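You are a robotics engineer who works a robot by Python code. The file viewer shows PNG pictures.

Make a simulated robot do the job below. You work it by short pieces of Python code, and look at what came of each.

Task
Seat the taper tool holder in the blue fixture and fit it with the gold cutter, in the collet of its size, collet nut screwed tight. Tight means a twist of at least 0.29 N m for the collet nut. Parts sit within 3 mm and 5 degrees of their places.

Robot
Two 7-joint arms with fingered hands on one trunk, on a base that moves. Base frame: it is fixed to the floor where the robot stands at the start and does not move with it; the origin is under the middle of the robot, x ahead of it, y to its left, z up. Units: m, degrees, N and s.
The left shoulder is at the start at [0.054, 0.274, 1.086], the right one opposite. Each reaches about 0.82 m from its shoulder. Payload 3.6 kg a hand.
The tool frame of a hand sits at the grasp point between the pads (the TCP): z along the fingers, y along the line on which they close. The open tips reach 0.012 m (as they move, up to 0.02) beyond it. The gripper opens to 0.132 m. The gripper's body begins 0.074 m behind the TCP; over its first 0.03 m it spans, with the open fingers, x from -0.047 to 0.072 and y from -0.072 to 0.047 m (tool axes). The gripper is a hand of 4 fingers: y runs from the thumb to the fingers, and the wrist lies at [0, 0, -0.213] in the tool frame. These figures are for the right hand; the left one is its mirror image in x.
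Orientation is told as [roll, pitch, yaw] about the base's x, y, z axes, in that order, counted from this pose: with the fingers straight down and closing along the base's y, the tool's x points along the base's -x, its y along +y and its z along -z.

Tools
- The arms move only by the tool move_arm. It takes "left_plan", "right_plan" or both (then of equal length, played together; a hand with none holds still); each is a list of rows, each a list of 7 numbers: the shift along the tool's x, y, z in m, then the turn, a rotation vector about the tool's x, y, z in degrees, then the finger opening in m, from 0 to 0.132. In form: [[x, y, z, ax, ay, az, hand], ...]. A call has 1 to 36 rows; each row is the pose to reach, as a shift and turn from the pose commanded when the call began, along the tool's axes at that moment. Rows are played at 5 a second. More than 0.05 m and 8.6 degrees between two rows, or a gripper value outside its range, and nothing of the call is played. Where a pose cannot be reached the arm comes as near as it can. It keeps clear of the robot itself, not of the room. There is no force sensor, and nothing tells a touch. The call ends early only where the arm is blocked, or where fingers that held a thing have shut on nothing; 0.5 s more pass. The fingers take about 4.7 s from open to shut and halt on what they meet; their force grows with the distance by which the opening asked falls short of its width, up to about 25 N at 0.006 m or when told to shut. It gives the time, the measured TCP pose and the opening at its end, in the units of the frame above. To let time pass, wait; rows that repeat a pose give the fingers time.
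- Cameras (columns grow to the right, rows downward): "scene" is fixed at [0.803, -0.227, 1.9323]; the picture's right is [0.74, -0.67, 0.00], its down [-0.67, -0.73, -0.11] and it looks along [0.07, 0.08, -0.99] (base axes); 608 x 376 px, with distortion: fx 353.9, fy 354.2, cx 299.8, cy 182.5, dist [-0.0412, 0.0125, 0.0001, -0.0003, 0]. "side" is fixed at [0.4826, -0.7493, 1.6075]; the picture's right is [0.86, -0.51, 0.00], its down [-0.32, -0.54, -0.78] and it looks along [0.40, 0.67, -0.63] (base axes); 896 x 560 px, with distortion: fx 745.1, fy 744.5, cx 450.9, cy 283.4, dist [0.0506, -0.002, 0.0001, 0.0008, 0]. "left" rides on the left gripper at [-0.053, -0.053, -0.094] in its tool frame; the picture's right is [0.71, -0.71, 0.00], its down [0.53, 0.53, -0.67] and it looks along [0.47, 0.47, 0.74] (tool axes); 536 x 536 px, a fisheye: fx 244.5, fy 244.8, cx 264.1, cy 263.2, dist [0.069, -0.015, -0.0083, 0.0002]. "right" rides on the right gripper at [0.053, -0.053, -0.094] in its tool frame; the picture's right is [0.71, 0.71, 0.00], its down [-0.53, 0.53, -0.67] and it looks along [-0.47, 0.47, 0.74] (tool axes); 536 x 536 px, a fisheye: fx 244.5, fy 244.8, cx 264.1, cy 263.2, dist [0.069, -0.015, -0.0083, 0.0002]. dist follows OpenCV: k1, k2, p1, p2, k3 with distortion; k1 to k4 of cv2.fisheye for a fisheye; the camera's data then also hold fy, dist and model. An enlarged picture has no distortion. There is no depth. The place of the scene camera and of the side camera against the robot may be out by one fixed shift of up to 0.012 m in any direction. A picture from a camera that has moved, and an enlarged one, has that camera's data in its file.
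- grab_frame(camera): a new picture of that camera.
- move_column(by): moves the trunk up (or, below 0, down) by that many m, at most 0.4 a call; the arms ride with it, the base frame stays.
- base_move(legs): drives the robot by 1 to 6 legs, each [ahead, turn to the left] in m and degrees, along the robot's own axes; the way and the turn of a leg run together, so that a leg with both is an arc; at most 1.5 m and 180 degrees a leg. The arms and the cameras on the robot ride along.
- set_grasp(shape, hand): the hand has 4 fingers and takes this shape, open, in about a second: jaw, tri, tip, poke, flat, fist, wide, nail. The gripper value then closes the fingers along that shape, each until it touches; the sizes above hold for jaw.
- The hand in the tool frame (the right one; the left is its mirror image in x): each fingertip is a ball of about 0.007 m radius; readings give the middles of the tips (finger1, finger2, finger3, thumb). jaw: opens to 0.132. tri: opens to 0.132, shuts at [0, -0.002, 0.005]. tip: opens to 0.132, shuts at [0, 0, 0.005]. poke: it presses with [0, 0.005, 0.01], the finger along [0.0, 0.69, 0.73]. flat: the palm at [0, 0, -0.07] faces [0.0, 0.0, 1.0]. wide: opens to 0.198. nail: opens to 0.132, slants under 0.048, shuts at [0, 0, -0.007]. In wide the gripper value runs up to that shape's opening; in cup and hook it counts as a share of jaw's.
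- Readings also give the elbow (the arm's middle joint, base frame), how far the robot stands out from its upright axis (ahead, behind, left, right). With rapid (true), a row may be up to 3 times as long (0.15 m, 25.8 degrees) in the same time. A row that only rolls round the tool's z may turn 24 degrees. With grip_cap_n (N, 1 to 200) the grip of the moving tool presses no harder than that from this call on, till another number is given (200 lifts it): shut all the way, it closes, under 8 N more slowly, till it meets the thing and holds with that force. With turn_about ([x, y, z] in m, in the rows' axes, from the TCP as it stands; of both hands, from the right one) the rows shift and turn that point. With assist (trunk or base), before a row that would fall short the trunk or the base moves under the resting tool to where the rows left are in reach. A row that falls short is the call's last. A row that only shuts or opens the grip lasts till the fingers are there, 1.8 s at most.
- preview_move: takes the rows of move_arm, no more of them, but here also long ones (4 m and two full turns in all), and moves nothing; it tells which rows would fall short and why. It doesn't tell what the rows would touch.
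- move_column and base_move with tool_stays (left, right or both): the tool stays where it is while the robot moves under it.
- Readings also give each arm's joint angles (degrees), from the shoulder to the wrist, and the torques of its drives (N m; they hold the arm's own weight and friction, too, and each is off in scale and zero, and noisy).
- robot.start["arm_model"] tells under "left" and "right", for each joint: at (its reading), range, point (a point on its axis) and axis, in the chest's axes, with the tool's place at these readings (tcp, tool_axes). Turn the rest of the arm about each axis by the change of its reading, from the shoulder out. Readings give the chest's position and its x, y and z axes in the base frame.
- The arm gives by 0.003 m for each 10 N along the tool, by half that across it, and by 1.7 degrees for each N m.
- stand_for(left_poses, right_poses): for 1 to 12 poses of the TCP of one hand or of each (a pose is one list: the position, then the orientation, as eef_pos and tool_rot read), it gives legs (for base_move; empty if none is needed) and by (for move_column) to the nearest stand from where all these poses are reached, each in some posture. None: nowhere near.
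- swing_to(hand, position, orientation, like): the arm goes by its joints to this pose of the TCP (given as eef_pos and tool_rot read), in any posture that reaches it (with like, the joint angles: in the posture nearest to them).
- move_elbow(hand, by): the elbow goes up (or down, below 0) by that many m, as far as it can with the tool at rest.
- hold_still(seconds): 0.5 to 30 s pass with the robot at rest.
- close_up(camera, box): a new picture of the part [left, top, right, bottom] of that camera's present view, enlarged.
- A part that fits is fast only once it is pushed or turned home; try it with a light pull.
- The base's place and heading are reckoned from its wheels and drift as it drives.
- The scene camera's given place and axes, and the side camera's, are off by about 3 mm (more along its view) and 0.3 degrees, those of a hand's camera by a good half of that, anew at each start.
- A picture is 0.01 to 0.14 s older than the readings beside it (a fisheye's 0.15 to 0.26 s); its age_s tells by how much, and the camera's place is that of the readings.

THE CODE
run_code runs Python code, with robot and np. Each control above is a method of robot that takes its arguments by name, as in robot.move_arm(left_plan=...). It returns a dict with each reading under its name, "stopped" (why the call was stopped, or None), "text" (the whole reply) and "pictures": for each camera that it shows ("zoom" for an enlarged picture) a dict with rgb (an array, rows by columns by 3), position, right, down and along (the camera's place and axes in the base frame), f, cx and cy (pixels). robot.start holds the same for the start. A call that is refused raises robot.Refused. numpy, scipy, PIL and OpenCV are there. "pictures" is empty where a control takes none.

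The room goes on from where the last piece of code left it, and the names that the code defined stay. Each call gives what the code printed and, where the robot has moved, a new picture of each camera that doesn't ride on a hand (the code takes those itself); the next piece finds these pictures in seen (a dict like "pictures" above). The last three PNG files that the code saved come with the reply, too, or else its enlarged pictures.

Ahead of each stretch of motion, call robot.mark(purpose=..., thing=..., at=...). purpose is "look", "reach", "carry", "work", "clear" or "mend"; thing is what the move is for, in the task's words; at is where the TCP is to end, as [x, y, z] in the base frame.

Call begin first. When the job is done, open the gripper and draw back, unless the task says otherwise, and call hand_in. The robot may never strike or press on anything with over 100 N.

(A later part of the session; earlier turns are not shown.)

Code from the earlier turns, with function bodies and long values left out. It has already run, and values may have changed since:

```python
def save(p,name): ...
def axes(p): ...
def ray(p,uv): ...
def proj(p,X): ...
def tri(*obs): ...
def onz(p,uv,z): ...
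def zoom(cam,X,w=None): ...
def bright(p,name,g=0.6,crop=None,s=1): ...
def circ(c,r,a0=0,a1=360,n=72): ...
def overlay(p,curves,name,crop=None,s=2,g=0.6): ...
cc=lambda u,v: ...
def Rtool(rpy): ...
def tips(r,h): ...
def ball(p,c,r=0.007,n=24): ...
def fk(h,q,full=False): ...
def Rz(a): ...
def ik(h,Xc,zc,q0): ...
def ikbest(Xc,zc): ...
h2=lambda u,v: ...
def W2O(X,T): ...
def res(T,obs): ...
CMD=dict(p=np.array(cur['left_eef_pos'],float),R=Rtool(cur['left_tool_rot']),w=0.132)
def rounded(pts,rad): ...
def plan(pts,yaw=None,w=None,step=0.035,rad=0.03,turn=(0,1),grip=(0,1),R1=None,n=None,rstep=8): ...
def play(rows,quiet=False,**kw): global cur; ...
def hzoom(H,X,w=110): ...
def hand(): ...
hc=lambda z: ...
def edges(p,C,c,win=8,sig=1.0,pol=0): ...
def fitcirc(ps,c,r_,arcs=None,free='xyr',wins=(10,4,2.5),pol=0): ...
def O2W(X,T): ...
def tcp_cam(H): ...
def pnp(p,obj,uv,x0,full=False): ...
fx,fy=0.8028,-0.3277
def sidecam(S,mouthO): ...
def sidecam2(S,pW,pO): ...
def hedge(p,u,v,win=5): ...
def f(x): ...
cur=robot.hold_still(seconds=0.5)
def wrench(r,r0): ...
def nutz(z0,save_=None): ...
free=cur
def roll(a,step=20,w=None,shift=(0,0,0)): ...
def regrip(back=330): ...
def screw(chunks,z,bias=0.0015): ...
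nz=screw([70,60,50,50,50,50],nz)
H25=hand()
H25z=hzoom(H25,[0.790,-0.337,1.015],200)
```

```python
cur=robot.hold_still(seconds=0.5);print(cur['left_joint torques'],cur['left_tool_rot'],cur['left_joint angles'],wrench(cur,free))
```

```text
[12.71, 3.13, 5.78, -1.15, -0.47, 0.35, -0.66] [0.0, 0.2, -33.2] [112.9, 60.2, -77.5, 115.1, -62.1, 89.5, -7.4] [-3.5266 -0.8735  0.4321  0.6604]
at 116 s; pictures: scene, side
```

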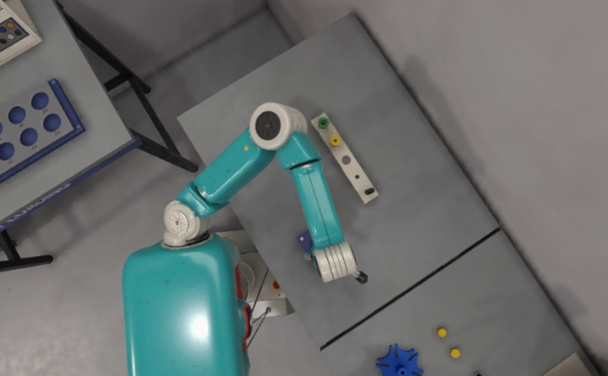

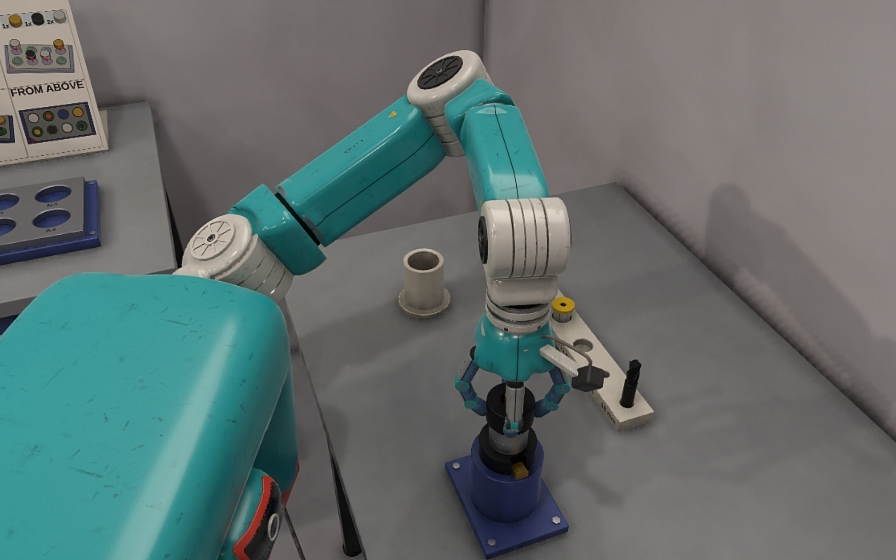

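```python
robot.mark(purpose='clear',thing='collet nut',at=[0.82,-0.37,1.165])
play([[0,0,0,0,0,0,0.066]],True)
p=CMD['p']
rows=plan([[p[0],p[1],1.125],[0.82,-0.37,1.165]],w=0.125,step=0.022,rad=0.03)
pv=robot.preview_move(left_plan=rows)['text'];print(len(rows),pv)
if pv.startswith('every'):
    play(rows)
    Sf=zoom('side',[fx,fy,1.0],230)
    print('flange bottom',fitcirc([Sf],[fx,fy,0.9455],0.0316,[[(-180,-120)]],'z',wins=(6,3)),'nut',nutz(1.0022))
    overlay(Sf,[circ([0.8028,-0.3268,1.0688],0.006,n=12)],'a.png',(200,0,700,563),2,0.7)
    Rf=robot.close_up(camera='side',box=[380,220,700,440])['pictures']['zoom'];bright(Rf,'b.png',0.8)
```

```text
t 116.9 stopped None cmd [ 0.7902 -0.3386  1.0168] [  0.   0. -34.] meas [0.7896, -0.3376, 1.0185] [0.1, 0.1, -34.1] w 0.066
  q [112.9, 60.2, -77.4, 115.1, -62.2, 89.7, -8.2] tau [12.78, 2.42, 6.26, -1.2, 0.23, -0.12, -0.02]
10 every row is in reach
left fingertips at the last pose, as now bent (base frame): [[0.851, -0.391, 1.162], [0.841, -0.337, 1.162], [0.786, -0.348, 1.162], [0.797, -0.402, 1.162]]
t 119.3 stopped None cmd [ 0.82  -0.37   1.165] [  0.   0. -34.] meas [0.8179, -0.3679, 1.1676] [0.1, 0.1, -34.1] w 0.1241
  q [128.1, 53.4, -78.7, 84.3, -52.7, 107.0, -22.8] tau [12.62, 2.33, 5.8, -1.22, 0.16, -0.18, 0.03]
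  tips [[-0.0687, 0.0001, 0.0049], [0.0, 0.0687, 0.0066], [0.0693, -0.0003, 0.0045], [-0.0004, -0.0686, 0.0051]] elbow [0.8466, -0.0971, 1.2812] chest [0.4145, -0.2418, 1.0573] base [0.4023, -0.2329, -37.1]
flange bottom (array([ 0.8028, -0.3277,  0.9458,  0.0316]), 0.09) nut (np.float64(1.0022), 0.163)
at 119 s; pictures: scene, side, a.png, b.png
```

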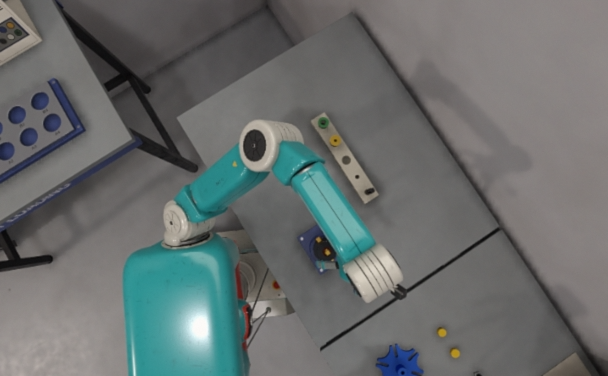

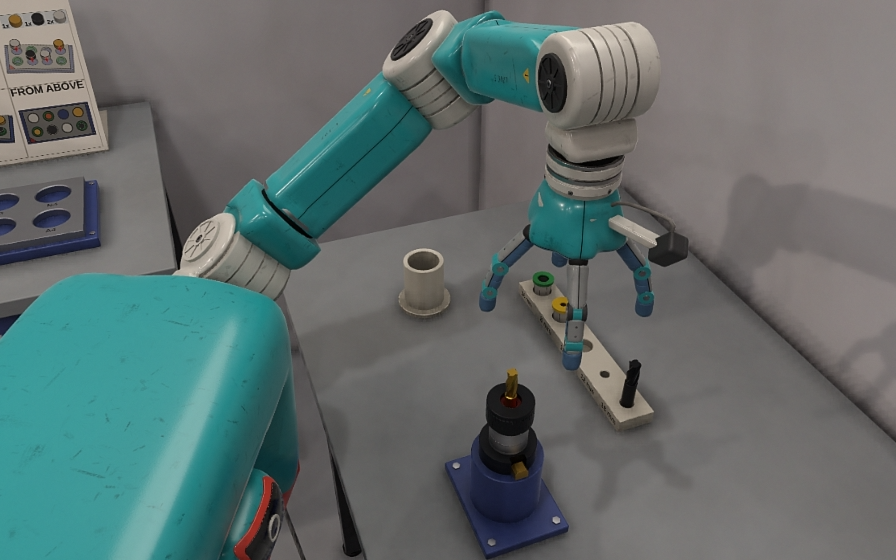

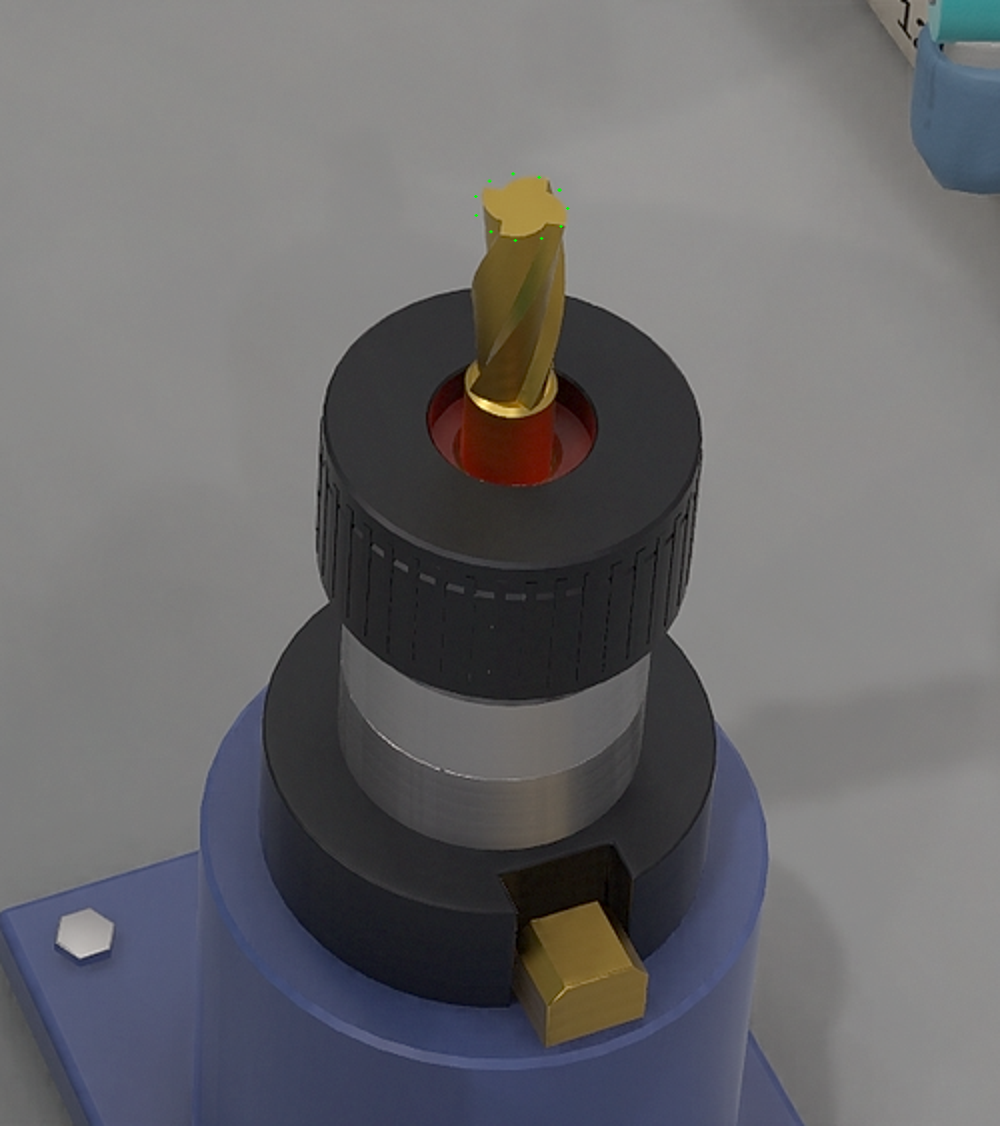

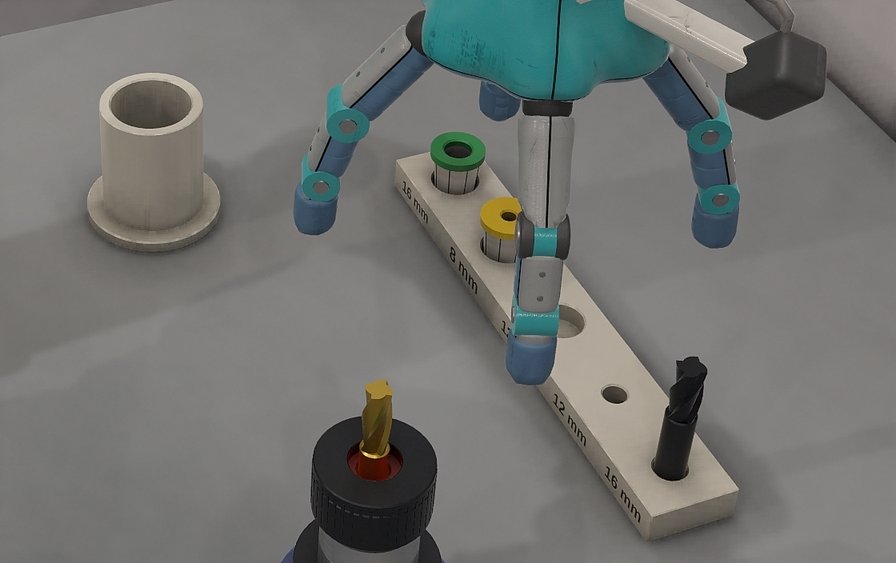

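Request:
hand_in()

```text
Handed in.
```

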